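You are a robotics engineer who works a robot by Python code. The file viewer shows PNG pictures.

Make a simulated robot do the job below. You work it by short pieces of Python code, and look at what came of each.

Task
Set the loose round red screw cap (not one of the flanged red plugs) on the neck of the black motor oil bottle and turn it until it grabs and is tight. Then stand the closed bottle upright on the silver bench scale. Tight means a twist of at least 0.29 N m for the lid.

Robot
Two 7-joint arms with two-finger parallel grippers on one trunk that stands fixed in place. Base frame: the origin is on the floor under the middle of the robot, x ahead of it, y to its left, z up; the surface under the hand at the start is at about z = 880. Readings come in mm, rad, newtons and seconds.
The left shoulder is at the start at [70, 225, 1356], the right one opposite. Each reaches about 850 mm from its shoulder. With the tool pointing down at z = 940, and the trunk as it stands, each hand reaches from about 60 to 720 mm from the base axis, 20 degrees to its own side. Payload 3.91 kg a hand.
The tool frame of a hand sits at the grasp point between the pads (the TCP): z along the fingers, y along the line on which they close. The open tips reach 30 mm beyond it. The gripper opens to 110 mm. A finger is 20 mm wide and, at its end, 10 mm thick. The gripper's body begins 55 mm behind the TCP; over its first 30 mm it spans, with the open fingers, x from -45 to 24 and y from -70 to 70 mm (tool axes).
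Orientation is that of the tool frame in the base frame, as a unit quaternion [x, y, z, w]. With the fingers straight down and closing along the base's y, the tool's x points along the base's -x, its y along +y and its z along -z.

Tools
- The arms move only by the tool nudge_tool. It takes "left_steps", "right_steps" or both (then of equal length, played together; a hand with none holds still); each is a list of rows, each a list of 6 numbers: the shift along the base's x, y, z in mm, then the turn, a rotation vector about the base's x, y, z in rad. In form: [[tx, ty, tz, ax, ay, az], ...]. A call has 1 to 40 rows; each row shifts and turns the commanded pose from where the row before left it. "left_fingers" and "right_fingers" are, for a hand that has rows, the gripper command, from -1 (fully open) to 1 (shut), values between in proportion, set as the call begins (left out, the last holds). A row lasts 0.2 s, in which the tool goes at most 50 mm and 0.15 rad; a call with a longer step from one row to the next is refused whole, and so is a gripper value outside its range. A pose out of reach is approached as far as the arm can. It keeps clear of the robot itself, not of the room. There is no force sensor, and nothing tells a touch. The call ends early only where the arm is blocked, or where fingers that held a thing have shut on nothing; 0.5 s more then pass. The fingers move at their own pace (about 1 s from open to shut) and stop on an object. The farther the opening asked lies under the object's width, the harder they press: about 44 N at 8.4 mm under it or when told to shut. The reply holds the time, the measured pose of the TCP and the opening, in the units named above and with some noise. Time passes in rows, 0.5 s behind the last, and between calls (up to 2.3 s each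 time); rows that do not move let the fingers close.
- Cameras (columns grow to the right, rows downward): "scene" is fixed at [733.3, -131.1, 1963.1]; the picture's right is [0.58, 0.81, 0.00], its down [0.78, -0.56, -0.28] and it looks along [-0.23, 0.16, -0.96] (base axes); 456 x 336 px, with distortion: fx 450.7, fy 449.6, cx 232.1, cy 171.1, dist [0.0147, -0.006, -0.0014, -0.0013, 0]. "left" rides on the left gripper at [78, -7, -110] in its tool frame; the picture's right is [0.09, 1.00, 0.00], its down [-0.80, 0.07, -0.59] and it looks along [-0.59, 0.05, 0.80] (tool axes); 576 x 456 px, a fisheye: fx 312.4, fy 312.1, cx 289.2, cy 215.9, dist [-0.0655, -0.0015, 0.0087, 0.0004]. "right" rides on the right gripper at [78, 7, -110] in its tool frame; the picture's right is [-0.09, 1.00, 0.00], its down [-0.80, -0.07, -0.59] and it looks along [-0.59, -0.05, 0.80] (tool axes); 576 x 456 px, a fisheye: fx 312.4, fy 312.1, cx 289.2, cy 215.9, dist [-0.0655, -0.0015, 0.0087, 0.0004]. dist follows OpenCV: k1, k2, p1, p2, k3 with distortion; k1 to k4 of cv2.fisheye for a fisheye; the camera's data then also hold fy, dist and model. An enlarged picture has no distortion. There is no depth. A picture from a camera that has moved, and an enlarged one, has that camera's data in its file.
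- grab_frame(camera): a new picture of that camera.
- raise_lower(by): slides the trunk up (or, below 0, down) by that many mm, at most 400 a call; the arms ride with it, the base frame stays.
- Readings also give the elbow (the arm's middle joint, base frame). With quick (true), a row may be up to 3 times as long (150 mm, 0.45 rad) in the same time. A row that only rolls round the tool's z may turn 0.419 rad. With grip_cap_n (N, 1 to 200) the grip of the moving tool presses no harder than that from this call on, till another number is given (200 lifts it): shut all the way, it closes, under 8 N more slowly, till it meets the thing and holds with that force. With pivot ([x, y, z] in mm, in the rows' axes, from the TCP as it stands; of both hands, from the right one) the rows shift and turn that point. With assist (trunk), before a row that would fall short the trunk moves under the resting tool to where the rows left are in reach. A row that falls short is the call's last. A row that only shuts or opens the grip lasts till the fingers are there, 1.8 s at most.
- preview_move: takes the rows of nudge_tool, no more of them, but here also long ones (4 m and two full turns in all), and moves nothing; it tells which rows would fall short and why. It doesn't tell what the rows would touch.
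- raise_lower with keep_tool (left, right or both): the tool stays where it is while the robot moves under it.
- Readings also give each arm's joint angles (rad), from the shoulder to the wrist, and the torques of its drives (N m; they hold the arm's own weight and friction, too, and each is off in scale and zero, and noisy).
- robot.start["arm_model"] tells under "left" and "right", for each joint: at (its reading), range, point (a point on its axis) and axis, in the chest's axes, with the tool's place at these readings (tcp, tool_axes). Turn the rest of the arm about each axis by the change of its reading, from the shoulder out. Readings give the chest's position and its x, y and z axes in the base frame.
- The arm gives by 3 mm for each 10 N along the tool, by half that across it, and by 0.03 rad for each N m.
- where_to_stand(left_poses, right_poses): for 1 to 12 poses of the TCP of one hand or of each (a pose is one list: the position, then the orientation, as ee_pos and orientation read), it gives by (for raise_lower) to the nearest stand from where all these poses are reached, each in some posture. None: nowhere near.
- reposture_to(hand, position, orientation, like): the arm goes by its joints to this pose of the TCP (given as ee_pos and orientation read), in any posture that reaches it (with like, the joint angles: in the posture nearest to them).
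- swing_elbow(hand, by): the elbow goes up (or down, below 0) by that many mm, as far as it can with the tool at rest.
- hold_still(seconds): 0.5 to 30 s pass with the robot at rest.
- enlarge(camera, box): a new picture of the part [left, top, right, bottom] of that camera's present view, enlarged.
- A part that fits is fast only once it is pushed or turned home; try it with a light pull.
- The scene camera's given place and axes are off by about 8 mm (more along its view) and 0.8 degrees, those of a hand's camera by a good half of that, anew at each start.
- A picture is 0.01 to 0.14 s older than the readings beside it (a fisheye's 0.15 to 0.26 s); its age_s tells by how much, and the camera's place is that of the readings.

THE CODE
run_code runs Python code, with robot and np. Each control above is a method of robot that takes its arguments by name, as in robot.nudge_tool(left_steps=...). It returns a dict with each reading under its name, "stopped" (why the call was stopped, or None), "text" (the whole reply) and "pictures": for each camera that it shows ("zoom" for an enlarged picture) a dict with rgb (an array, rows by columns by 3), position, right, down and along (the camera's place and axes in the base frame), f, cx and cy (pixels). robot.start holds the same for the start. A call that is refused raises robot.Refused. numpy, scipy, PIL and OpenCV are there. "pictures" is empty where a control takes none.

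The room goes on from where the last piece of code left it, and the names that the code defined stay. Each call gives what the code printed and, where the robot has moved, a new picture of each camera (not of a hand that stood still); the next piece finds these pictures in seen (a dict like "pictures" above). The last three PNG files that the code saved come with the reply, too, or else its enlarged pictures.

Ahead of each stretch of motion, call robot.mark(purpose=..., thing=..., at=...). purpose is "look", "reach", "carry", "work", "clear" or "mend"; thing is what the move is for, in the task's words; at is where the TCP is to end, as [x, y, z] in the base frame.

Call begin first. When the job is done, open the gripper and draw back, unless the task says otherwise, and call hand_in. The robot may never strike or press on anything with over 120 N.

Request:
begin()

```text
The code runs in /workdir/runs/start0.
time: 0.0
left_ee_pos: [436.5, 83.5, 1328.9]
left_orientation: [0.0, 1.0, 0.0, -0.001]
left_gripper_width: 110.1
left_joint angles: [2.491, 0.386, -1.957, 1.737, -1.461, 0.822, 2.796]
left_joint torques: [11.98, 1.39, 4.39, -6.06, -0.09, -0.03, 0.0]
left_elbow: [248.5, 318.8, 1575.5]
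right_ee_pos: [398.7, -196.7, 1332.7]
right_orientation: [-0.001, 1.0, 0.0, 0.0]
right_gripper_width: 110.2
right_joint angles: [-0.288, 2.525, 0.81, 2.009, -1.326, 0.918, 2.676]
right_joint torques: [10.73, 2.5, 4.68, -6.62, 0.04, -0.06, -0.04]
right_elbow: [152.3, -388.3, 1594.5]
trunk travel left (down, up): [-851.0, 89.0]
chest position: [4.2, -0.4, 1356.3]
chest axes: [[1.0, 0.0, -0.0035], [0.0, 1.0, 0.0005], [0.0035, -0.0005, 1.0]]
at 0 s; pictures: scene, right, left
```

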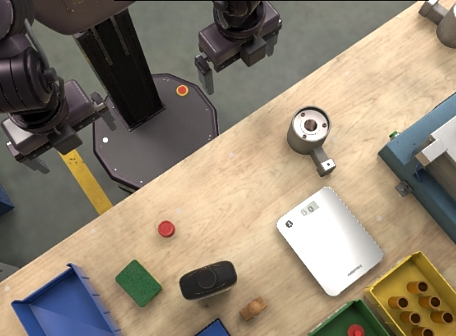

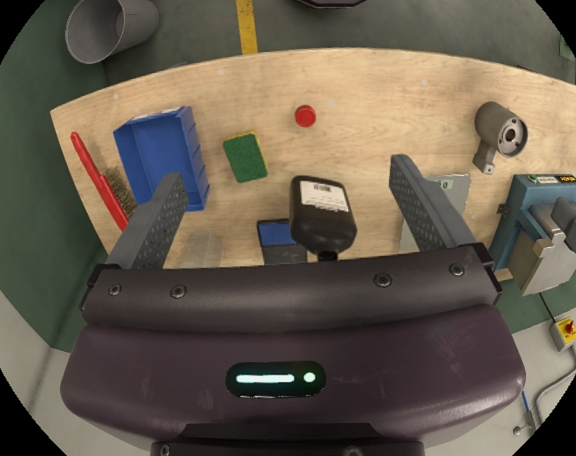

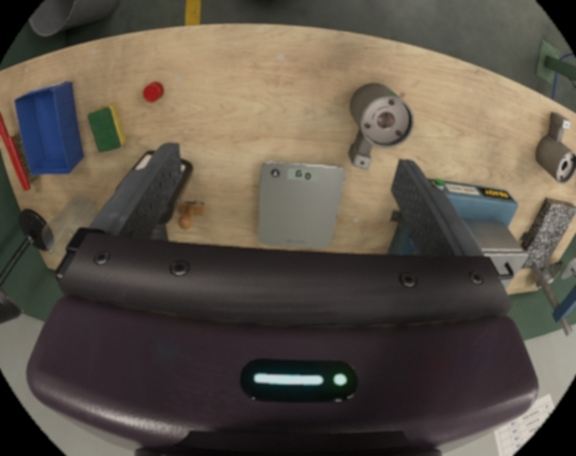

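```python
import json
from PIL import Image
print(robot.start.keys())
for k,v in robot.start['pictures'].items():
    print(k,{a:(b if a!='rgb' else b.shape) for a,b in v.items()})
print(json.dumps(robot.start['arm_model'],default=str))
z1=robot.enlarge(camera='scene',box=[140,200,260,320])
z2=robot.enlarge(camera='right',box=[260,160,380,280])
z3=robot.enlarge(camera='right',box=[275,90,335,150])
print(z1['text'])
for z in (z1,z2,z3):
    print({a:(b if a!='rgb' else b.shape) for a,b in z['pictures']['zoom'].items()})
```

```text
dict_keys(['stopped', 'text', 'time', 'left_ee_pos', 'left_orientation', 'left_gripper_width', 'left_joint angles', 'left_joint torques', 'left_elbow', 'right_ee_pos', 'right_orientation', 'right_gripper_width', 'right_joint angles', 'right_joint torques', 'right_elbow', 'trunk travel left (down, up)', 'chest position', 'chest axes', 'pictures', 'arm_model'])
scene {'position': array([ 733.3, -131.1, 1963.1]), 'right': array([0.584 , 0.8118, 0.    ]), 'down': array([ 0.7795, -0.5607, -0.2792]), 'along': array([-0.2267,  0.1631, -0.9602]), 'f': 450.7, 'cx': 232.1, 'cy': 171.1, 'fy': 449.6, 'dist': array([ 0.0147, -0.006 , -0.0014, -0.0013,  0.    ]), 'model': 'radial', 'age_s': 0.128, 'rgb': (336, 456, 3)}
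right {'position': array([ 321. , -190.9, 1441.7]), 'right': array([ 0.0892,  0.996 , -0.    ]), 'down': array([ 0.8009, -0.0717,  0.5946]), 'along': array([ 0.5922, -0.0531, -0.8041]), 'f': 312.4, 'cx': 289.2, 'cy': 215.9, 'fy': 312.1, 'dist': array([-0.0655, -0.0015,  0.0087,  0.0004]), 'model': 'fisheye', 'age_s': 0.243, 'rgb': (456, 576, 3)}
left {'position': array([ 357.5,   78. , 1439.6]), 'right': array([-8.87e-02,  9.96e-01, -8.00e-04]), 'down': array([0.8008, 0.0718, 0.5946]), 'along': array([ 0.5923,  0.0521, -0.804 ]), 'f': 312.4, 'cx': 289.2, 'cy': 215.9, 'fy': 312.1, 'dist': array([-0.0655, -0.0015,  0.0087,  0.0004]), 'model': 'fisheye', 'age_s': 0.185, 'rgb': (456, 576, 3)}
{"left": {"at": [2.49006, 0.38589, -1.95721, 1.73608, -1.46119, 0.82257, 2.79672], "range": [[-1.15192, 2.96706], [-0.40143, 2.56563], [-2.56563, 2.56563], [0.03491, 2.51327], [-1.46608, 1.46608], [-2.00713, 2.00713], [-3.00197, 3.00197]], "point": [[65.3, 155.7, 0.3], [65.3, 225.7, 0.3], [115.7, 259.6, 66.8], [243.3, 321.5, 222.8], [373.4, 67.2, 217.2], [425.5, 85.8, 166.5], [425.8, 85.8, 111.5]], "axis": [[0.0, -1.0, 0.0005], [-0.7972, 0.0003, 0.6037], [-0.5593, -0.3767, -0.7384], [0.6528, 0.3489, -0.6724], [-0.6358, -0.2303, -0.7367], [-0.338, 0.9411, -0.0025], [-0.0061, 0.0005, 1.0]], "slides": [false, false, false, false, false, false, false], "tcp": [426.6, 85.7, -23.5], "tool_axes": [[-1.0, 0.0001, -0.0061], [0.0001, 1.0, -0.0005], [0.0061, -0.0005, -1.0]]}, "right": {"at": [-0.28833, 2.52532, 0.80948, 2.008, -1.3261, 0.91752, 2.67507], "range": [[-1.15192, 2.96706], [-0.40143, 2.56563], [-2.56563, 2.56563], [0.03491, 2.51327], [-1.46608, 1.46608], [-2.00713, 2.00713], [-3.00197, 3.00197]], "point": [[65.3, -154.3, 0.5], [65.3, -224.3, 0.5], [86.0, -276.3, 71.0], [149.7, -385.8,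 239.7], [334.1, -169.0, 214.7], [387.6, -195.8, 169.4], [387.9, -195.8, 114.4]], "axis": [[0.0, -1.0, 0.0005], [-0.9597, 0.0001, 0.2811], [0.2294, -0.5776, 0.7834], [-0.5827, 0.5632, 0.5859], [0.5379, -0.2731, 0.7975], [0.4499, 0.8931, 0.0024], [0.0062, -0.0005, -1.0]], "slides": [false, false, false, false, false, false, false], "tcp": [388.7, -195.9, -20.6], "tool_axes": [[-1.0, 0.0, -0.0062], [0.0, 1.0, -0.0005], [0.0062, -0.0005, -1.0]]}}
2.78 times; it has an f, cx and cy of its own
{'position': array([ 733.3, -131.1, 1963.1]), 'right': array([0.584 , 0.8118, 0.    ]), 'down': array([ 0.7795, -0.5607, -0.2792]), 'along': array([-0.2267,  0.1631, -0.9602]), 'f': 1250.9, 'cx': 316.7, 'cy': -80.5, 'age_s': 0.128, 'rgb': (334, 456, 3)}
{'position': array([ 321. , -190.9, 1441.7]), 'right': array([ 0.0892,  0.996 , -0.    ]), 'down': array([ 0.8009, -0.0717,  0.5946]), 'along': array([ 0.5922, -0.0531, -0.8041]), 'f': 1423.0, 'cx': 137.7, 'cy': 267.5, 'age_s': 0.243, 'rgb': (576, 576, 3)}
{'position': array([ 321. , -190.9, 1441.7]), 'right': array([ 0.0892,  0.996 , -0.    ]), 'down': array([ 0.8009, -0.0717,  0.5946]), 'along': array([ 0.5922, -0.0531, -0.8041]), 'f': 2148.7, 'cx': 169.7, 'cy': 987.6, 'age_s': 0.243, 'rgb': (576, 576, 3)}
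at 0 s; pictures: 002_zoom.png, 003_zoom.png, 004_zoom.png
```

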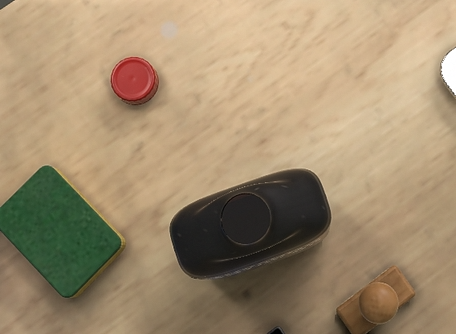

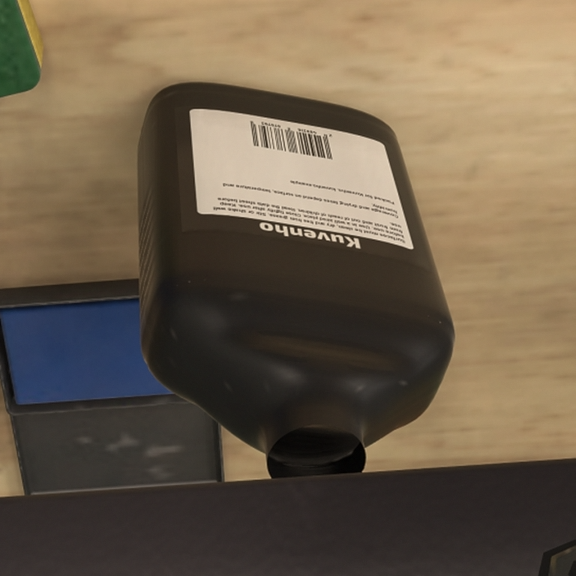

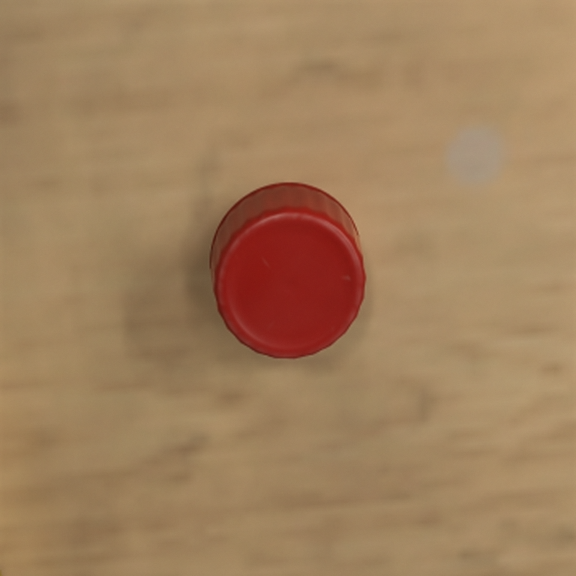

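```python
import cv2
from scipy.spatial.transform import Rotation as R
def ray(p,u,v):
    if p.get('model')=='fisheye':
        K=np.array([[p['f'],0,p['cx']],[0,p['fy'],p['cy']],[0,0,1]])
        x,y=cv2.fisheye.undistortPoints(np.array([[[u,v]]],float),K,np.array(p['dist'],float))[0,0]
    elif p.get('model')=='radial':
        K=np.array([[p['f'],0,p['cx']],[0,p['fy'],p['cy']],[0,0,1]])
        x,y=cv2.undistortPoints(np.array([[[u,v]]],float),K,np.array(p['dist'],float))[0,0]
    else:
        x=(u-p['cx'])/p['f'];y=(v-p['cy'])/p['f']
    d=np.array(p['right'])*x+np.array(p['down'])*y+np.array(p['along'])
    return np.array(p['position'],float),d/np.linalg.norm(d)
def onz(p,u,v,z):
    o,d=ray(p,u,v);return o+d*(z-o[2])/d[2]
def tri(*rs):
    A=np.zeros((3,3));b=np.zeros(3)
    for o,d in rs:
        M=np.eye(3)-np.outer(d,d);A+=M;b+=M@o
    X=np.linalg.solve(A,b)
    return X,[round(float(np.linalg.norm(np.cross(X-o,d))),1) for o,d in rs]
def proj(p,X):
    X=np.atleast_2d(X).astype(float)-np.array(p['position'])
    c=np.stack([X@np.array(p['right']),X@np.array(p['down']),X@np.array(p['along'])],1)
    if p.get('model')=='fisheye':
        r=np.hypot(c[:,0],c[:,1]);th=np.arctan2(r,c[:,2]);k=p['dist']
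        td=th*(1+k[0]*th**2+k[1]*th**4+k[2]*th**6+k[3]*th**8)
        return np.stack([p['cx']+p['f']*td*c[:,0]/r,p['cy']+p['fy']*td*c[:,1]/r],1)
    if p.get('model')=='radial':
        K=np.array([[p['f'],0,p['cx']],[0,p['fy'],p['cy']],[0,0,1]])
        return cv2.projectPoints(c,np.zeros(3),np.zeros(3),K,np.array(p['dist'],float))[0][:,0]
    return np.stack([p['cx']+p['f']*c[:,0]/c[:,2],p['cy']+p['f']*c[:,1]/c[:,2]],1)
def zoom(cam,box):
    return robot.enlarge(camera=cam,box=[int(round(b)) for b in box])['pictures']['zoom']
np.set_printoptions(precision=3,suppress=True,linewidth=160)
S0=robot.start['pictures']
Zs_b=z1['pictures']['zoom'];Zr_b=z2['pictures']['zoom'];Zr_c=z3['pictures']['zoom']
Zl_c=zoom('left',[123,62,183,122])
Zs_b2=zoom('scene',[171,252,247,308])
Zs_c=zoom('scene',[128,201,204,257])
```

```text
at 0 s; pictures: 005_zoom.png, 006_zoom.png, 007_zoom.png
```

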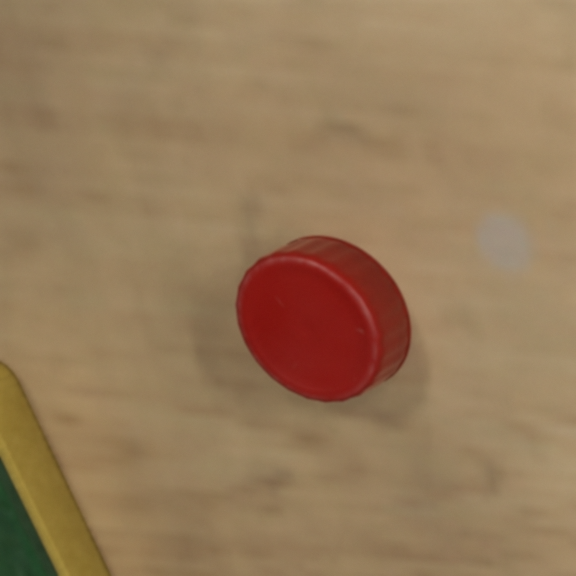

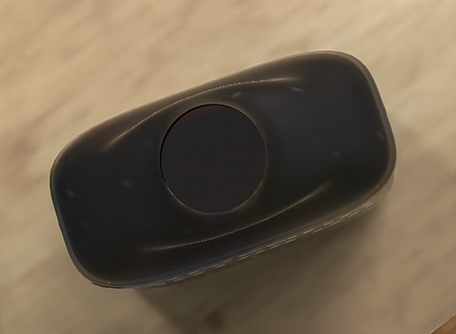

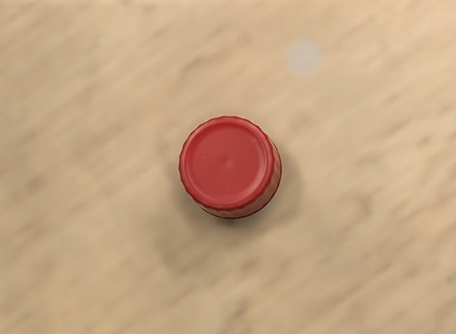

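```python
Zs_s=zoom('scene',[255,180,405,300])
Zl_s=zoom('left',[240,140,360,260])
Zl_b=zoom('left',[100,120,220,240])
```

```text
at 0 s; pictures: 008_zoom.png, 009_zoom.png, 010_zoom.png
```

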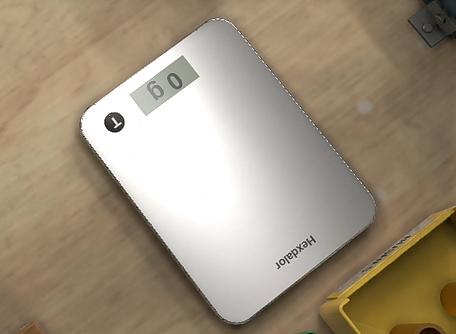

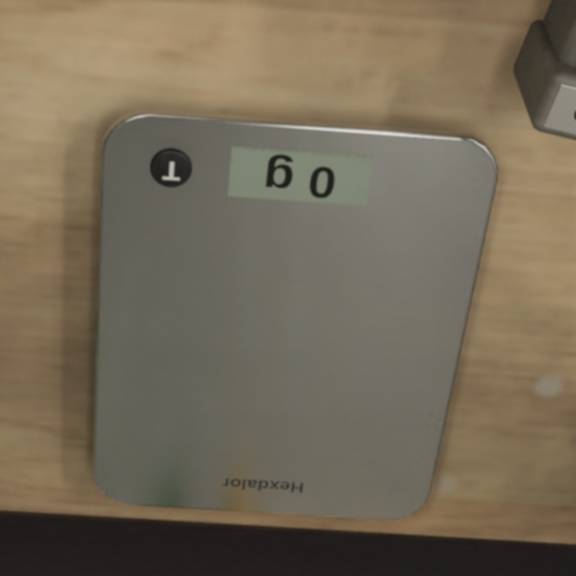

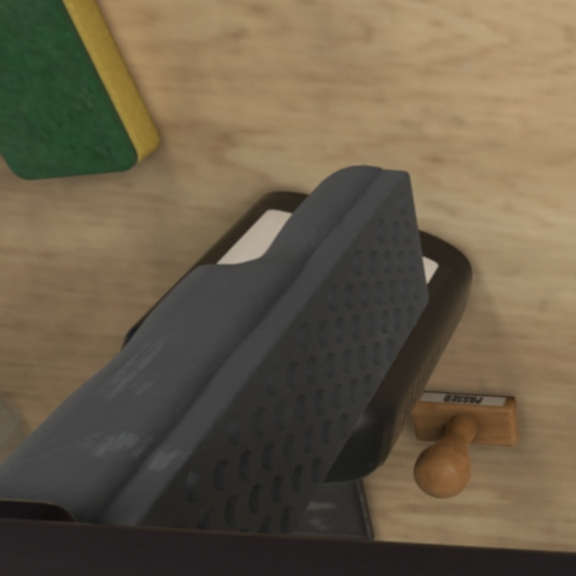

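```python
rc=ray(Zr_c,289.5,283);lc=ray(Zl_c,308,327);sc=ray(Zs_c,227,162)
print('cap all',tri(rc,lc,sc));print('rl',tri(rc,lc));print('rs',tri(rc,sc));print('ls',tri(lc,sc))
rs_=ray(Zr_c,477,155);ls_=ray(Zl_c,505,242);ss_=ray(Zs_c,304,57)
print('spot all',tri(rs_,ls_,ss_));print('rl',tri(rs_,ls_));print('rs',tri(rs_,ss_));print('ls',tri(ls_,ss_))
print('T',tri(ray(Zs_s,114,122),ray(Zl_s,171,168)))
print('spot2',tri(ray(Zs_s,365,106),ray(Zl_s,549,385)))
print('neck',tri(ray(Zs_b2,213,159),ray(Zr_b,316,461)))
for z in (880,900):
  print(z,onz(Zr_c,289.5,283,z),onz(Zl_c,308,327,z),onz(Zs_c,227,162,z))
print('cap diam',np.linalg.norm(onz(Zs_c,179,162,898)-onz(Zs_c,275,162,898)))
```

```text
cap all (array([ 500.601, -170.28 ,  893.556]), [7.4, 7.6, 10.5])
rl (array([ 499.389, -175.817,  892.56 ]), [5.3, 5.3])
rs (array([ 504.372, -168.507,  891.674]), [8.1, 8.1])
ls (array([ 498.546, -166.286,  895.446]), [8.3, 8.3])
spot all (array([ 478.746, -120.454,  871.456]), [7.5, 7.8, 9.8])
rl (array([ 477.555, -125.475,  871.12 ]), [5.8, 5.8])
rs (array([ 482.558, -118.576,  870.   ]), [7.7, 7.7])
ls (array([ 476.322, -117.011,  872.862]), [7.9, 7.9])
T (array([664.903,  81.402, 882.709]), [4.8, 4.8])
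spot2 (array([784.124, 278.598, 858.369]), [2.9, 2.9])
neck (array([ 671.357, -153.038, 1085.159]), [7.4, 7.4])
880 [ 509.086 -176.314  880.   ] [ 497.172 -179.989  880.   ] [ 501.093 -160.714  880.   ]
900 [ 502.389 -176.834  900.   ] [ 492.18  -170.769  900.   ] [ 505.381 -160.167  900.   ]
cap diam 38.3341018106079
at 0 s; pictures: none, as the robot has not moved
```

```python
import time
def tiles(cam,x0,y0,x1,y1,w,h=None,ov=0.85):
    h=h or w
    nx=max(1,int(np.ceil((x1-x0-w)/(w*ov)))+1);ny=max(1,int(np.ceil((y1-y0-h)/(h*ov)))+1)
    out=[]
    for y in np.linspace(y0,y1-h,ny):
        for x in np.linspace(x0,x1-w,nx):
            try: out.append(zoom(cam,[x,y,x+w,y+h]))
            except robot.Refused as e: print('ref',x,y,e)
    return out
GX0,GX1,GY0,GY1,RES=380,900,-520,480,0.5
def ortho(ts,z):
    xs=np.arange(GX0,GX1,RES);ys=np.arange(GY0,GY1,RES)
    Y,X=np.meshgrid(ys,xs);P=np.stack([X.ravel(),Y.ravel(),np.full(X.size,z)],1)
    img=np.zeros(X.shape+(3,),np.uint8);best=np.zeros(X.shape);idx=-np.ones(X.shape,int)
    for i,t in enumerate(ts):
        uv=proj(t,P).reshape(X.shape+(2,)).astype(np.float32);H,W=t['rgb'].shape[:2]
        front=((P-t['position'])@t['along']).reshape(X.shape)>0
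        m=np.minimum(np.minimum(uv[...,0],W-1-uv[...,0]),np.minimum(uv[...,1],H-1-uv[...,1]))*front
        w=cv2.remap(t['rgb'],uv[...,0],uv[...,1],cv2.INTER_LINEAR)
        s=m>best;img[s]=w[s];best[s]=m[s];idx[s]=i
    return img,idx
t0=time.time()
Ts=tiles('scene',60,60,456,336,152,112)
Tr0=tiles('right',120,30,560,270,140)
Tl0=tiles('left',40,10,500,250,140)
print(len(Ts),len(Tr0),len(Tl0),time.time()-t0)
for n,T in (('s',Ts),('r',Tr0),('l',Tl0)):
    im,_=ortho(T,878);Image.fromarray(im).resize((1000,520)).save(f'o_{n}.png')
print(np.array([t['position'] for t in Tr0]))
```

```text
9 8 8 15.841060400009155
[[ 321.  -190.9 1441.7]
 [ 321.  -190.9 1441.7]
 [ 321.  -190.9 1441.7]
 [ 321.  -190.9 1441.7]
 [ 321.  -190.9 1441.7]
 [ 321.  -190.9 1441.7]
 [ 321.  -190.9 1441.7]
 [ 321.  -190.9 1441.7]]
at 0 s; pictures: o_s.png, o_r.png, o_l.png
```

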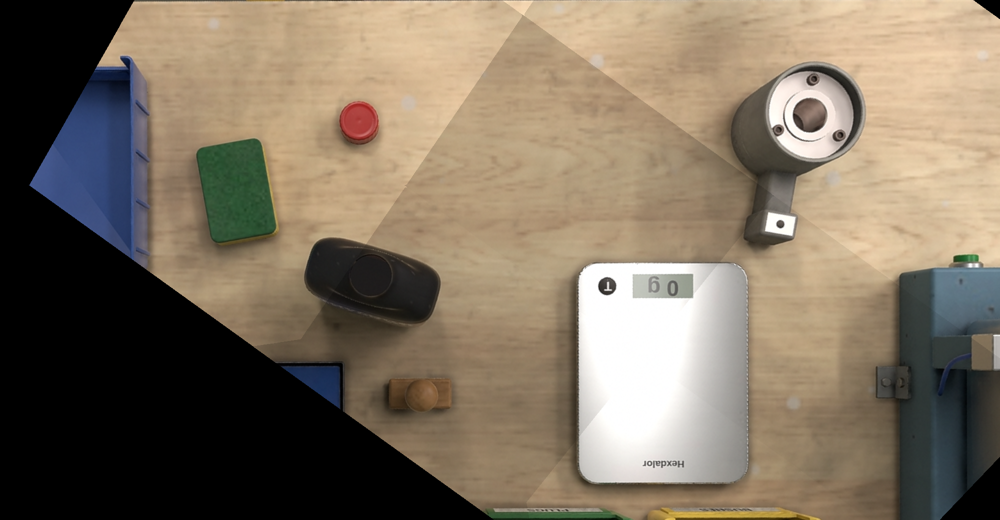

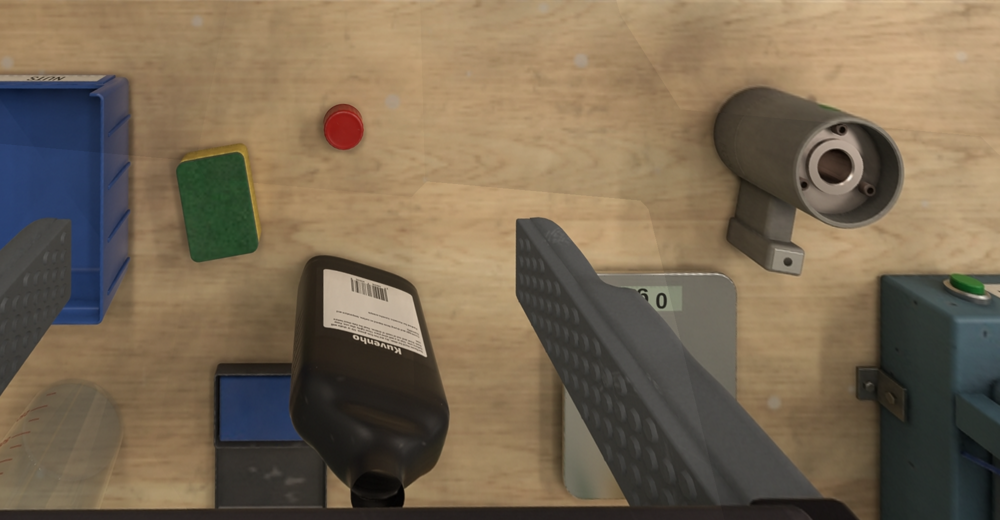

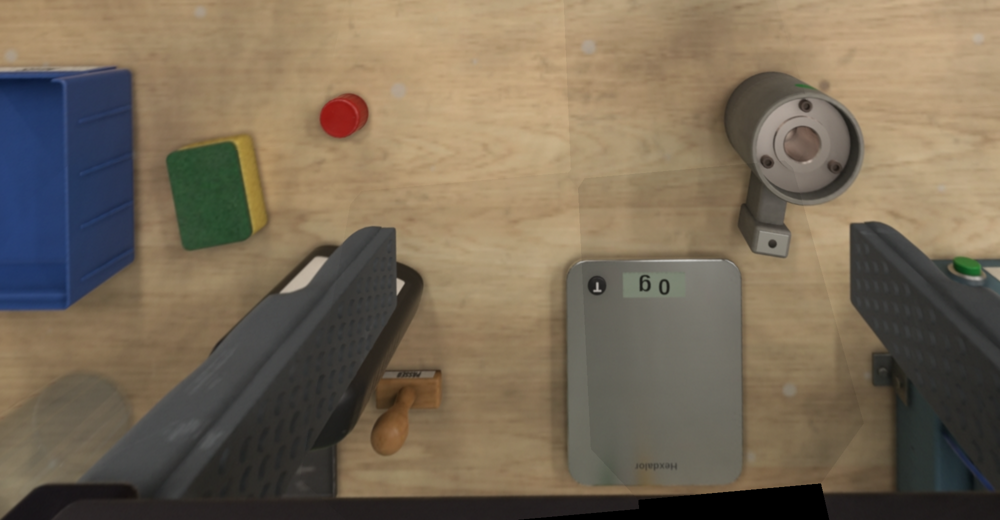

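```python
from scipy.optimize import least_squares
CAL={'scene':np.zeros(6),'right':np.zeros(6),'left':np.zeros(6)};ZT=878.
def camR(p):
    M=np.stack([p['right'],p['down'],p['along']],1);U,_,V=np.linalg.svd(M);return U@V
def fix(p,cam,extra=None,cal=None):
    c=(cal or CAL)[cam]+(0 if extra is None else extra);M=camR(p);q=dict(p)
    q['position']=np.array(p['position'])+M@c[:3];M2=M@R.from_rotvec(c[3:]).as_matrix()
    q['right'],q['down'],q['along']=M2.T;return q
ST={'s0':('scene',Ts),'r0':('right',Tr0),'l0':('left',Tl0)};EX={}
def ortho_hp(name,res=0.5):
    cam,ts=ST[name]
    xs=np.arange(GX0,GX1,res);ys=np.arange(GY0,GY1,res)
    Y,X=np.meshgrid(ys,xs);P=np.stack([X.ravel(),Y.ravel(),np.full(X.size,ZT)],1)
    img=np.zeros(X.shape,np.float32);best=np.zeros(X.shape);ok=np.zeros(X.shape,bool)
    for t in ts:
        t=fix(t,cam,EX.get(name))
        uv=proj(t,P).reshape(X.shape+(2,)).astype(np.float32);H,W=t['rgb'].shape[:2]
        front=((P-t['position'])@t['along']).reshape(X.shape)>0
        m=np.minimum(np.minimum(uv[...,0],W-1-uv[...,0]),np.minimum(uv[...,1],H-1-uv[...,1]))*front
        w=cv2.remap(t['rgb'],uv[...,0],uv[...,1],cv2.INTER_LINEAR,borderMode=cv2.BORDER_REFLECT)
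        hsv=cv2.cvtColor(cv2.GaussianBlur(w,(0,0),1.5),cv2.COLOR_RGB2HSV)
        wood=(hsv[...,0]>9)&(hsv[...,0]<24)&(hsv[...,1]>50)&(hsv[...,1]<150)&(hsv[...,2]>85)
        g=np.log(w.astype(np.float32).mean(2)+5);g=cv2.GaussianBlur(g,(0,0),1.6)-cv2.GaussianBlur(g,(0,0),8)
        s=m>best;img[s]=g[s];best[s]=m[s];ok[s]=wood[s]
    ok=cv2.erode(ok.astype(np.uint8),np.ones((21,21),np.uint8))>0
    return np.clip(img,-.08,.08)*ok,ok
def match(a,b,search=56,half=36,step=50,thr=0.7,cache={}):
    (A,oa),(B,ob)=OH[a],OH[b];out=[]
    pa=fix(ST[a][1][0],ST[a][0],EX.get(a));pb=fix(ST[b][1][0],ST[b][0],EX.get(b))
    Bp=np.pad(B,search)
    for i in range(half,A.shape[0]-half,step):
        for j in range(half,A.shape[1]-half,step):
            if oa[i-half:i+half+1,j-half:j+half+1].mean()<0.97: continue
            T=A[i-half:i+half+1,j-half:j+half+1];W=Bp[i-half:i+half+1+2*search,j-half:j+half+1+2*search]
            if np.abs(W).max()==0: continue
            c=cv2.matchTemplate(W+np.random.randn(*W.shape).astype(np.float32)*1e-4,T,cv2.TM_CCOEFF_NORMED);y,x=np.unravel_index(c.argmax(),c.shape)
            if c[y,x]<thr or min(y,x)<1 or max(y,x)>2*search-1: continue
            dy=y+0.5*(c[y-1,x]-c[y+1,x])/(c[y-1,x]-2*c[y,x]+c[y+1,x])-search;dx=x+0.5*(c[y,x-1]-c[y,x+1])/(c[y,x-1]-2*c[y,x]+c[y,x+1])-search
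            i2,j2=int(i+dy),int(j+dx)
            if min(i2,j2)<half or ob[i2-half:i2+half+1,j2-half:j2+half+1].mean()<0.97: continue
            Pa=np.array([GX0+i*.5,GY0+j*.5,ZT]);Pb=Pa+[dy*.5,dx*.5,0]
            out.append((camR(pa).T@(Pa-pa['position']),camR(pb).T@(Pb-pb['position'])))
    return np.array(out)
MT={};PTS=[]
def ba(zprior=(880,6),extra_res=None,stn=(0.3,0.0012)):
    global ZT
    names=[n for n in ST if ST[n][0]!='scene'];cams=list(CAL)
    def unpack(x):
        return {c:x[6*i:6*i+6] for i,c in enumerate(cams)},x[18],{n:x[19+6*i:25+6*i] for i,n in enumerate(names)}
    def f(x,rep=False):
        cal,z,ex=unpack(x);r=[]
        ps={n:fix(ST[n][1][0],ST[n][0],ex.get(n),cal) for n in ST};Ms={n:camR(ps[n]) for n in ST}
        for (a,b),m in MT.items():
            if len(m)==0: continue
            da=m[:,0]@Ms[a].T;db=m[:,1]@Ms[b].T;oa=ps[a]['position'];ob=ps[b]['position']
            e=((oa+da*((z-oa[2])/da[:,2:]))-(ob+db*((z-ob[2])/db[:,2:])))[:,:2]
            if rep: print(a,b,len(m),'med',np.median(np.linalg.norm(e,axis=1)).round(2))
            e=e.ravel()/0.3;r.append(np.sign(e)*np.sqrt(2*np.log1p(e*e/2)))
        for c in cams:
            s=(6,0.010) if c=='scene' else (3.3,0.0055)
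            r.append(cal[c][:3]/s[0]/([1,1,1.7] if c=='scene' else 1));r.append(cal[c][3:]/s[1])
        for n in names: r.append(ex[n][:3]/stn[0]);r.append(ex[n][3:]/stn[1])
        r.append([(z-zprior[0])/zprior[1]])
        if extra_res: r.append(extra_res(cal))
        return np.concatenate(r)
    x0=np.concatenate([CAL[c] for c in cams]+[[ZT]]+[EX.get(n,np.zeros(6)) for n in names])
    sc=np.array(([1]*3+[.002]*3)*3+[1]+([1]*3+[.002]*3)*len(names))
    s=least_squares(f,x0,x_scale=sc);cal,z,ex=unpack(s.x);f(s.x,True)
    sd=np.sqrt(np.diag(np.linalg.inv(s.jac.T@s.jac)))
    CAL.update(cal);EX.update(ex);ZT=z
    for i,c in enumerate(cams): print(c,cal[c][:3],np.degrees(cal[c][3:]),'sd',sd[6*i:6*i+3].round(1),np.degrees(sd[6*i+3:6*i+6]).round(2))
    print('ZT',z,sd[18])
OH={n:ortho_hp(n) for n in ST}
for a,b in (('s0','r0'),('s0','l0'),('r0','l0')): MT[a,b]=match(a,b)
ba()
def rr(p,cam,u,v,st=None): return ray(fix(p,cam,EX.get(st)),u,v)
print('cap',tri(rr(Zr_c,'right',289.5,283,'r0'),rr(Zl_c,'left',308,327,'l0'),rr(Zs_c,'scene',227,162)))
print('T',tri(rr(Zs_s,'scene',114,122),rr(Zl_s,'left',171,168,'l0')))
print('neck',tri(rr(Zs_b2,'scene',213,159),rr(Zr_b,'right',316,461,'r0')))
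```

```text
s0 r0 206 med 0.17
s0 l0 223 med 0.13
r0 l0 226 med 0.19
scene [-10.353  -6.808   3.877] [-0.176 -0.085 -0.147] sd [2.7 2.6 5.5] [0.03 0.07 0.19]
right [ 2.417 -0.571 -1.977] [ 0.21   0.721 -0.075] sd [2.4 2.2 2.2] [0.07 0.13 0.17]
left [-1.663  1.644  5.866] [-0.361 -0.168  0.185] sd [2.4 2.2 2.2] [0.07 0.13 0.17]
ZT 887.672194189481 4.469488663485543
cap (array([ 497.178, -167.4  ,  907.376]), [0.1, 0.4, 0.5])
T (array([657.383,  74.293, 906.394]), [0.2, 0.2])
neck (array([ 661.074, -151.826, 1094.179]), [0.1, 0.1])
at 0 s; pictures: none, as the robot has not moved
```

```python
Fr1=zoom('right',[130,155,210,235]);Fr2=zoom('right',[365,135,445,215])
Fl1=zoom('left',[125,125,205,205]);Fl2=zoom('left',[370,140,450,220])
Image.fromarray(np.hstack([Fr1['rgb'],Fr2['rgb']])).save('fr.png')
Image.fromarray(np.hstack([Fl1['rgb'],Fl2['rgb']])).save('fl.png')
def orthoimg(p,c,z,half=90,res=0.2):
    xs=np.arange(-half,half,res);Y,X=np.meshgrid(c[1]+xs,c[0]+xs)
    uv=proj(p,np.stack([X.ravel(),Y.ravel(),np.full(X.size,z)],1)).reshape(X.shape+(2,)).astype(np.float32)
    im=cv2.remap(p['rgb'],uv[...,0],uv[...,1],cv2.INTER_CUBIC)
    im=(255*(im/255.)**0.65).astype(np.uint8)
    for k in range(0,len(xs),int(10/res)):
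        for l in range(0,len(xs),int(10/res)): cv2.circle(im,(k,l),1,(0,255,255),-1)
    return im
Image.fromarray(orthoimg(fix(Zs_b2,'scene'),(660,-150),1040)).save('b.png')
```

```text
at 0 s; pictures: fr.png, fl.png, b.png
```

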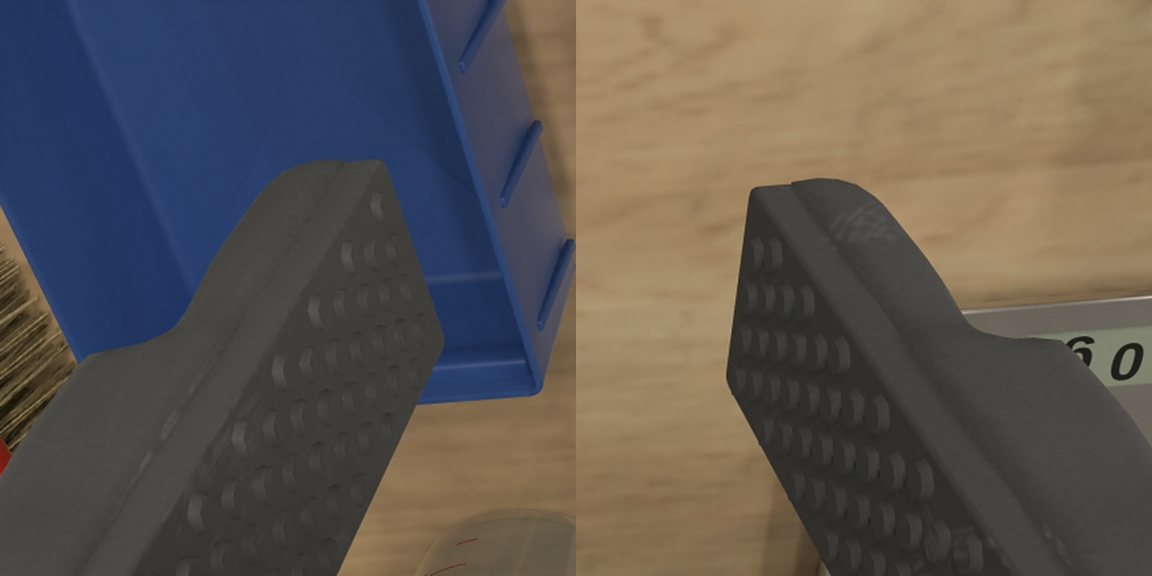

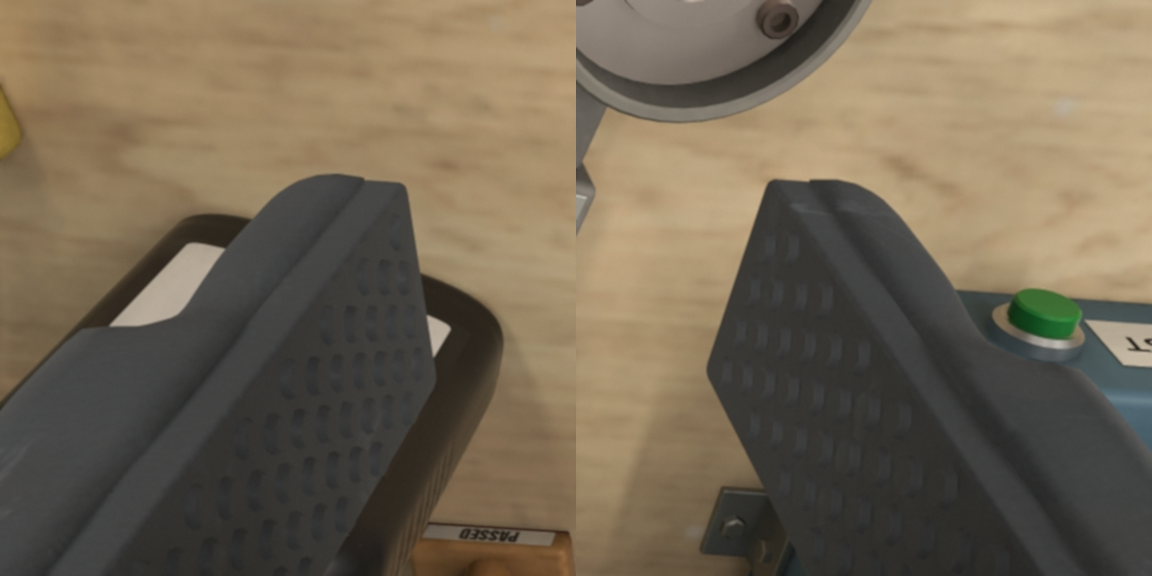

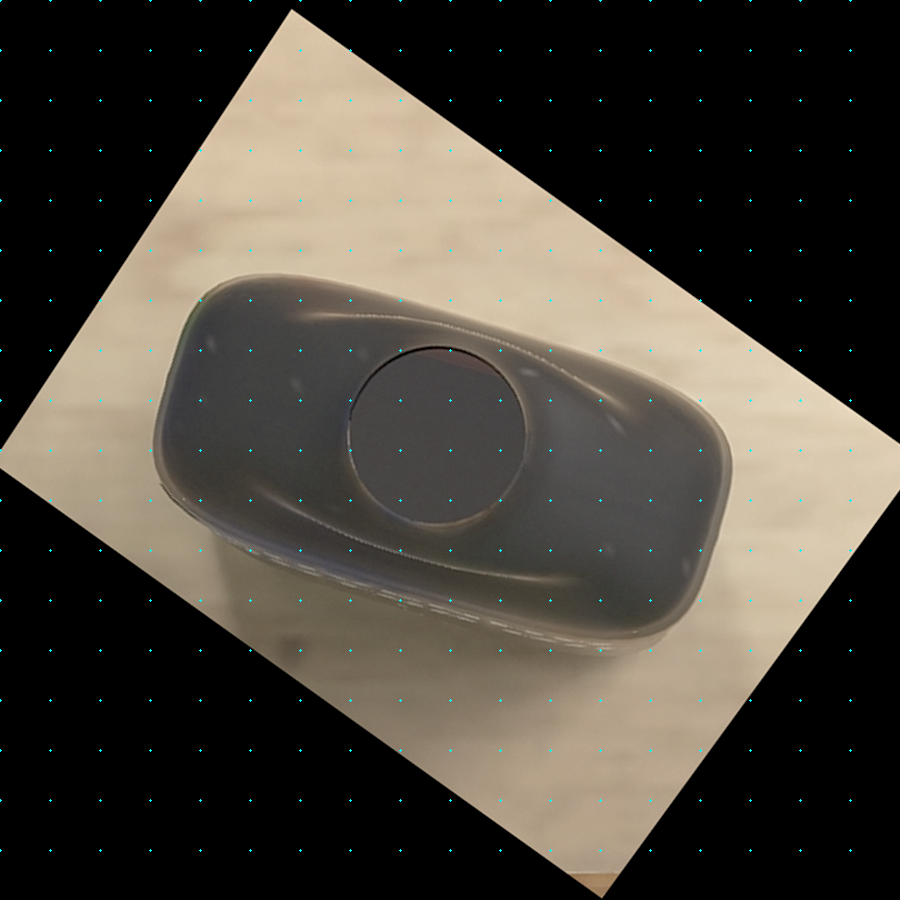

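```python
def toolpose(r,h): return np.array(r[h+'_ee_pos'],float),R.from_quat(r[h+'_orientation']).as_matrix()
MOUNT={}
for h in ('left','right'):
    p,Rm=toolpose(robot.start,h);MOUNT[h]=(Rm.T@(S0[h]['position']-p),Rm.T@camR(S0[h]));print(h,MOUNT[h])
def cdir(p,u,v):
    d=np.array([(u-p['cx'])/p['f'],(v-p['cy'])/p['f'],1]);return d/np.linalg.norm(d)
FO={'right':[(cdir(Fr1,384,160),(10,-55,30)),(cdir(Fr1,445,342),(-10,-55,30)),(cdir(Fr2,175,187),(10,55,30)),(cdir(Fr2,150,379),(-10,55,30))],
    'left':[(cdir(Fl1,405,183),(10,-55,30)),(cdir(Fl1,437,381),(-10,-55,30)),(cdir(Fl2,193,181),(10,55,30)),(cdir(Fl2,130,372),(-10,55,30))]}
def fpts(cal,h):
    t,M=MOUNT[h];o=t+M@cal[h][:3];M2=M@R.from_rotvec(cal[h][3:]).as_matrix();out=[]
    for d,X in FO[h]:
        d=M2@d;out.append(o+d*(X[1]-o[1])/d[1])
    return np.array(out)
for h in FO: print(h,'nom',fpts({h:np.zeros(6)},h),'cal',fpts(CAL,h),sep='\n')
def fres(cal):
    r=[]
    for h in FO:
        t,M=MOUNT[h];o=t+M@cal[h][:3];M2=M@R.from_rotvec(cal[h][3:]).as_matrix()
        for d,X in FO[h]: r.append(np.cross(np.array(X)-o,M2@d)/0.6)
    return np.concatenate(r)
ba(extra_res=fres)
for h in FO: print(h,fpts(CAL,h))
print('cap',tri(rr(Zr_c,'right',289.5,283,'r0'),rr(Zl_c,'left',308,327,'l0'),rr(Zs_c,'scene',227,162)))
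print('T',tri(rr(Zs_s,'scene',114,122),rr(Zl_s,'left',171,168,'l0')))
print('neck',tri(rr(Zs_b2,'scene',213,159),rr(Zr_b,'right',316,461,'r0')))
```

```text
left (array([  79.221,   -5.5  , -110.542]), array([[ 0.089, -0.8  , -0.594],
       [ 0.996,  0.072,  0.052],
       [ 0.001, -0.596,  0.803]]))
right (array([  77.688,    5.955, -109.   ]), array([[-0.091, -0.801, -0.592],
       [ 0.996, -0.073, -0.054],
       [ 0.   , -0.595,  0.804]]))
right
nom
[[ 12.13  -55.     23.897]
 [ -5.81  -55.     23.466]
 [  4.614  55.     39.185]
 [-15.777  55.     39.535]]
cal
[[  8.505 -55.     33.362]
 [-10.999 -55.     33.315]
 [ 13.371  55.     24.328]
 [ -4.888  55.     24.23 ]]
left
nom
[[ 17.815 -55.     26.678]
 [ -1.906 -55.     27.582]
 [ 19.846  55.     24.098]
 [  1.296  55.     23.666]]
cal
[[ 14.069 -55.     25.945]
 [ -4.934 -55.     26.472]
 [ 12.308  55.     30.725]
 [ -6.8    55.     30.346]]
s0 r0 206 med 0.17
s0 l0 223 med 0.13
r0 l0 226 med 0.19
scene [-9.183 -2.438 -1.86 ] [-0.178 -0.02   0.068] sd [1.  0.9 1.6] [0.03 0.04 0.11]
right [ 1.154  0.196 -0.572] [0.216 0.586 0.098] sd [0.4 0.3 0.7] [0.07 0.09 0.1 ]
left [-0.891  3.68   8.29 ] [-0.376 -0.292  0.359] sd [0.4 0.3 0.6] [0.07 0.09 0.1 ]
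ZT 881.7227241891246 1.4847143992228202
right [[  9.282 -55.     30.268]
 [ -9.608 -55.     30.061]
 [  9.519  55.     29.836]
 [ -9.526  55.     29.947]]
left [[ 10.184 -55.     28.947]
 [ -9.028 -55.     29.282]
 [  9.88   55.     29.59 ]
 [ -9.065  55.     29.368]]
cap (array([ 500.383, -169.245,  901.615]), [0.1, 0.4, 0.5])
T (array([663.07 ,  74.113, 900.627]), [0.2, 0.2])
neck (array([ 665.887, -154.176, 1090.205]), [0.1, 0.1])
at 0 s; pictures: none, as the robot has not moved
```

```python
for h,sg in (('left',-1),('right',1)):
    a=sg*np.arcsin(0.089);Rz=R.from_rotvec([0,0,a]).as_matrix();s_,c_=0.5946,0.8040
    MOUNT[h]=(np.array([78,7*sg,-110.]),Rz@np.array([[0,1,0],[-c_,0,-s_],[-s_,0,c_]]).T)
ba(extra_res=fres)
print('cap',tri(rr(Zr_c,'right',289.5,283,'r0'),rr(Zl_c,'left',308,327,'l0'),rr(Zs_c,'scene',227,162)))
print('T',tri(rr(Zs_s,'scene',114,122),rr(Zl_s,'left',171,168,'l0')))
print('neck',tri(rr(Zs_b2,'scene',213,159),rr(Zr_b,'right',316,461,'r0')))
AM=robot.start['arm_model']
def fk(h,q,chest=(4.2,-0.4,1356.3),Rc=np.array(robot.start['chest axes']).T,allp=False):
    m=AM[h];Rr=np.eye(3);t=np.zeros(3);pts=[];axs=[]
    for i in range(7):
        p=np.array(m['point'][i]);a=np.array(m['axis'][i]);a/=np.linalg.norm(a)
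        pts.append(Rc@(Rr@p+t)+chest);axs.append(Rc@Rr@a)
        Ri=R.from_rotvec(a*(q[i]-m['at'][i])).as_matrix();t=t+Rr@(p-Ri@p);Rr=Rr@Ri
    P=Rc@(Rr@np.array(m['tcp'])+t)+chest;M=Rc@Rr@np.array(m['tool_axes']).T
    return (P,M,np.array(pts),np.array(axs)) if allp else (P,M)
for h in AM: print(h,fk(h,robot.start[h+'_joint angles']))
def side(yaw,tilt):
    # fingers point along -(sin yaw, cos yaw), tilted down; camera on top
    hz=-np.array([np.sin(yaw),np.cos(yaw),0]);z=hz*np.cos(tilt)+np.array([0,0,-np.sin(tilt)]);x=hz*np.sin(tilt)+np.array([0,0,np.cos(tilt)])
    return np.stack([x,np.cross(z,x),z],1)
def down(yaw): return R.from_rotvec([0,0,yaw]).as_matrix()@np.diag([-1.,1,-1])
def pose(P,M): return [float(v) for v in P]+[float(v) for v in R.from_matrix(M).as_quat()]
B=np.array([666,-154.]);yb=np.radians(15.5);L=np.array([np.sin(yb),np.cos(yb)])
for yaw in (15.5,5,-5):
  for tilt in (0,20,40):
    for off in (10,35):
        P=np.r_[B+off*L,1000]
        r=robot.where_to_stand(left_poses=[pose(P,side(np.radians(yaw),np.radians(tilt)))])
        print(yaw,tilt,off,r['text'][:200].replace('\n',' | '))
```

```text
s0 r0 206 med 0.18
s0 l0 223 med 0.13
r0 l0 226 med 0.2
scene [-7.63  -1.348 -6.642] [-0.18  -0.042 -0.025] sd [1.  0.9 1.6] [0.03 0.04 0.1 ]
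right [-0.121  0.007 -0.546] [0.212 0.634 0.032] sd [0.4 0.3 0.7] [0.07 0.09 0.1 ]
left [0.284 3.356 8.071] [-0.372 -0.225  0.291] sd [0.4 0.3 0.6] [0.07 0.09 0.1 ]
ZT 877.0618247098116 1.4850591939231417
cap (array([ 501.496, -169.948,  897.119]), [0.1, 0.4, 0.5])
T (array([665.112,  75.693, 896.126]), [0.2, 0.2])
neck (array([ 668.322, -154.486, 1087.273]), [0.1, 0.1])
left (array([ 430.62 ,   85.31 , 1331.547]), array([[-1.   ,  0.002,  0.004],
       [ 0.002,  1.   ,  0.   ],
       [-0.004,  0.   , -1.   ]]))
right (array([ 392.501, -196.132, 1334.213]), array([[-1.   , -0.   ,  0.002],
       [-0.   ,  1.   ,  0.   ],
       [-0.002,  0.   , -1.   ]]))
15.5 0 10 by: None
15.5 0 35 by: None
15.5 20 10 by: None
15.5 20 35 by: None
15.5 40 10 by: None
15.5 40 35 by: None
5 0 10 by: None
5 0 35 by: None
5 20 10 by: None
5 20 35 by: None
5 40 10 by: None
5 40 35 by: None
-5 0 10 by: -300.0
-5 0 35 by: -300.0
-5 20 10 by: -300.0
-5 20 35 by: -300.0
-5 40 10 by: None
-5 40 35 by: -200.0
at 0 s; pictures: scene
```

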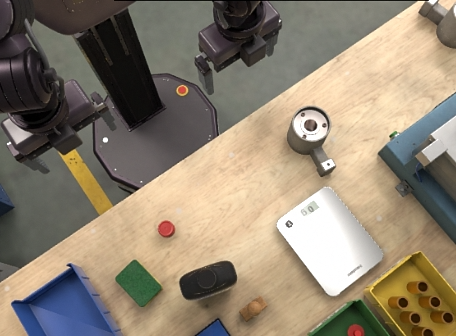

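```python
def sideR(yaw,tilt,top=True):
    hz=np.array([np.sin(yaw),np.cos(yaw),0]);z=hz*np.cos(tilt)+np.array([0,0,-np.sin(tilt)]);x=hz*np.sin(tilt)+np.array([0,0,np.cos(tilt)])
    if not top: x=-x
    return np.stack([x,np.cross(z,x),z],1)
rad=np.radians
B=np.array([668,-154.5])
def row(P0,M0,P1,M1): return [float(v) for v in np.r_[np.array(P1)-P0,R.from_matrix(M1@M0.T).as_rotvec()]]
pR,MR=toolpose(robot.start,'right');pL,ML=toolpose(robot.start,'left')
for top in (True,False):
  for tilt in (0,15,30):
    off=25
    Ps=[(np.r_[B-off*L,1000],sideR(yb,rad(tilt),top)),(np.r_[np.array([590,-20])-off*L,1000],sideR(rad(30),rad(tilt),top)),([735,120,1020],sideR(rad(55),rad(tilt),top))]
    r=robot.where_to_stand(right_poses=[pose(*p) for p in Ps]);print(top,tilt,r['text'][:200])
    rows=[row(pR,MR,*Ps[0]),row(*Ps[0],*Ps[1]),row(*Ps[1],*Ps[2])]
    print('   ',robot.preview_move(right_steps=rows)['text'])
print(robot.where_to_stand(left_poses=[pose([501,-170,910],down(-0.6)),pose([590,-20,1105],down(-0.3)),pose([590,-20,1160],down(-0.3))])['text'])
print(robot.preview_move(left_steps=[row(pL,ML,[501,-170,910],down(-0.6))]))
```

```text
True 0 by: -300.0
    right hand would fall short: row 1, 2, 3 (row 1: joint 1, 7 at its end (1 is at the shoulder); short by 238.0 mm and 1.274 rad; another posture of the arm reaches the last pose; with assist the robot looks for a place from which the rows are in reach)
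True 15 by: -300.0
    right hand would fall short: row 1, 2, 3 (row 1: joint 1, 7 at its end (1 is at the shoulder); short by 245.0 mm and 1.239 rad; another posture of the arm reaches the last pose; with assist the robot looks for a place from which the rows are in reach)
True 30 by: -200.0
    right hand would fall short: row 1, 2, 3 (row 1: joint 1, 7 at its end (1 is at the shoulder); short by 261.0 mm and 1.257 rad; another posture of the arm reaches the last pose; with assist the robot looks for a place from which the rows are in reach)
False 0 by: -300.0
    right hand would fall short: row 1, 2, 3 (row 1: joint 1 at its end (1 is at the shoulder); short by 120.0 mm and 0.559 rad; another posture of the arm reaches the last pose; with assist the robot looks for a place from which the rows are in reach)
False 15 by: -300.0
    right hand would fall short: row 1, 2, 3 (row 1: joint 1, 2 at its end (1 is at the shoulder); short by 100.0 mm and 0.419 rad; another posture of the arm reaches the last pose; with assist the robot looks for a place from which the rows are in reach)
False 30 by: -200.0
    right hand would fall short: row 1, 2, 3 (row 1: joint 1, 2 at its end (1 is at the shoulder); short by 83.0 mm and 0.314 rad; another posture of the arm reaches the last pose; with assist the robot looks for a place from which the rows are in reach)
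by: None
{'stopped': None, 'text': "left hand would fall short: row 1 (row 1: the arm would meet the robot's body; short by 78.0 mm and 0.087 rad; no clear posture reaches the last pose from here; it does with the tool turned by [-0.14, -0.209, 0.0] rad about the base axes; with assist the robot looks for a place from which the rows are in reach)", 'left hand would fall short': "row 1 (row 1: the arm would meet the robot's body; short by 78.0 mm and 0.087 rad; no clear posture reaches the last pose from here; it does with the tool turned by [-0.14, -0.209, 0.0] rad about the base axes; with assist the robot looks for a place from which the rows are in reach)", 'pictures': {}}
at 0 s; pictures: scene
```

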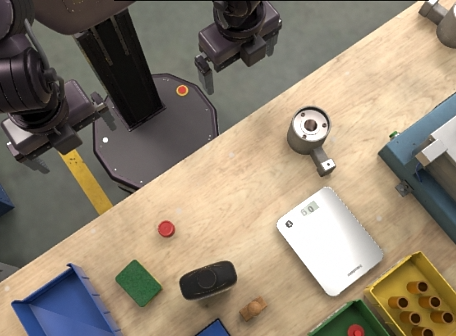

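```python
def wts(l=None,r=None):
    kw={}
    if l: kw['left_poses']=[pose(*p) for p in l]
    if r: kw['right_poses']=[pose(*p) for p in r]
    return robot.where_to_stand(**kw)['text']
t0=time.time()
for yaw in (0,-0.6,-1.5,-2.5): print('cap L',yaw,wts(l=[([501,-170,910],down(yaw))]))
for t in (0.05,0.1,0.15,0.25): print('cap L tilt',t,wts(l=[([501,-170,910],R.from_rotvec(np.array([-0.67,-0.74,0])*t).as_matrix()@down(-1.))]))
for P in ([590,-20],[560,0],[520,0],[590,40]): print('work L',P,wts(l=[(P+[1105],down(-1))]),'R',wts(r=[(P+[1105],down(1))]))
print('neck R',wts(r=[([668,-154,1105],down(1))]),wts(r=[([668,-154,1140],down(1))]),'cap R',wts(r=[([501,-170,910],down(1))]))
for yaw in (0,-5,-10,-20,-30):
    print(yaw,[wts(l=[(np.r_[B+off*L,1010],side(rad(yaw),rad(t)))]) for off,t in ((20,0),(20,20),(45,0),(45,30),(60,50))])
print(time.time()-t0)
for h in AM:
    p=np.array(AM[h]['point']);print(np.linalg.norm(np.diff(p,axis=0),axis=1),np.linalg.norm(p[5]-p[1]))
    for q4 in (0.035,0.3,0.5,0.8,1.0):
        q=np.array(AM[h]['at']);q[3]=q4;_,_,pt,_=fk(h,q,allp=True);print(q4,np.linalg.norm(pt[5]-pt[1]))
```

```text
cap L 0 by: None
cap L -0.6 by: None
cap L -1.5 by: None
cap L -2.5 by: None
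cap L tilt 0.05 by: None
cap L tilt 0.1 by: None
cap L tilt 0.15 by: -200.0
cap L tilt 0.25 by: -200.0
work L [590, -20] by: 0.0 R by: 0.0
work L [560, 0] by: 0.0 R by: 0.0
work L [520, 0] by: 0.0 R by: 0.0
work L [590, 40] by: 0.0 R by: 0.0
neck R by: 0.0 by: 0.0 cap R by: 0.0
0 ['by: None', 'by: None', 'by: None', 'by: None', 'by: None']
-5 ['by: -300.0', 'by: -200.0', 'by: -300.0', 'by: -200.0', 'by: None']
-10 ['by: -300.0', 'by: -200.0', 'by: -300.0', 'by: -200.0', 'by: -200.0']
-20 ['by: -300.0', 'by: -200.0', 'by: -300.0', 'by: -200.0', 'by: -200.0']
-30 ['by: -300.0', 'by: -300.0', 'by: -300.0', 'by: -200.0', 'by: -200.0']
2.666696310043335
[ 70.     90.065 210.83  285.702  75.039  55.001] 420.6405710342263
0.035 598.4114079125918
0.3 597.1422975462825
0.5 589.3546679528897
0.8 566.8589098541338
1.0 544.8826646413945
[ 70.     90.015 210.968 285.711  75.051  55.001] 364.98869845517135
0.035 608.2319444514491
0.3 606.8381732955055
0.5 598.836209910736
0.8 575.8296630911349
1.0 553.3909257558165
at 0 s; pictures: scene
```

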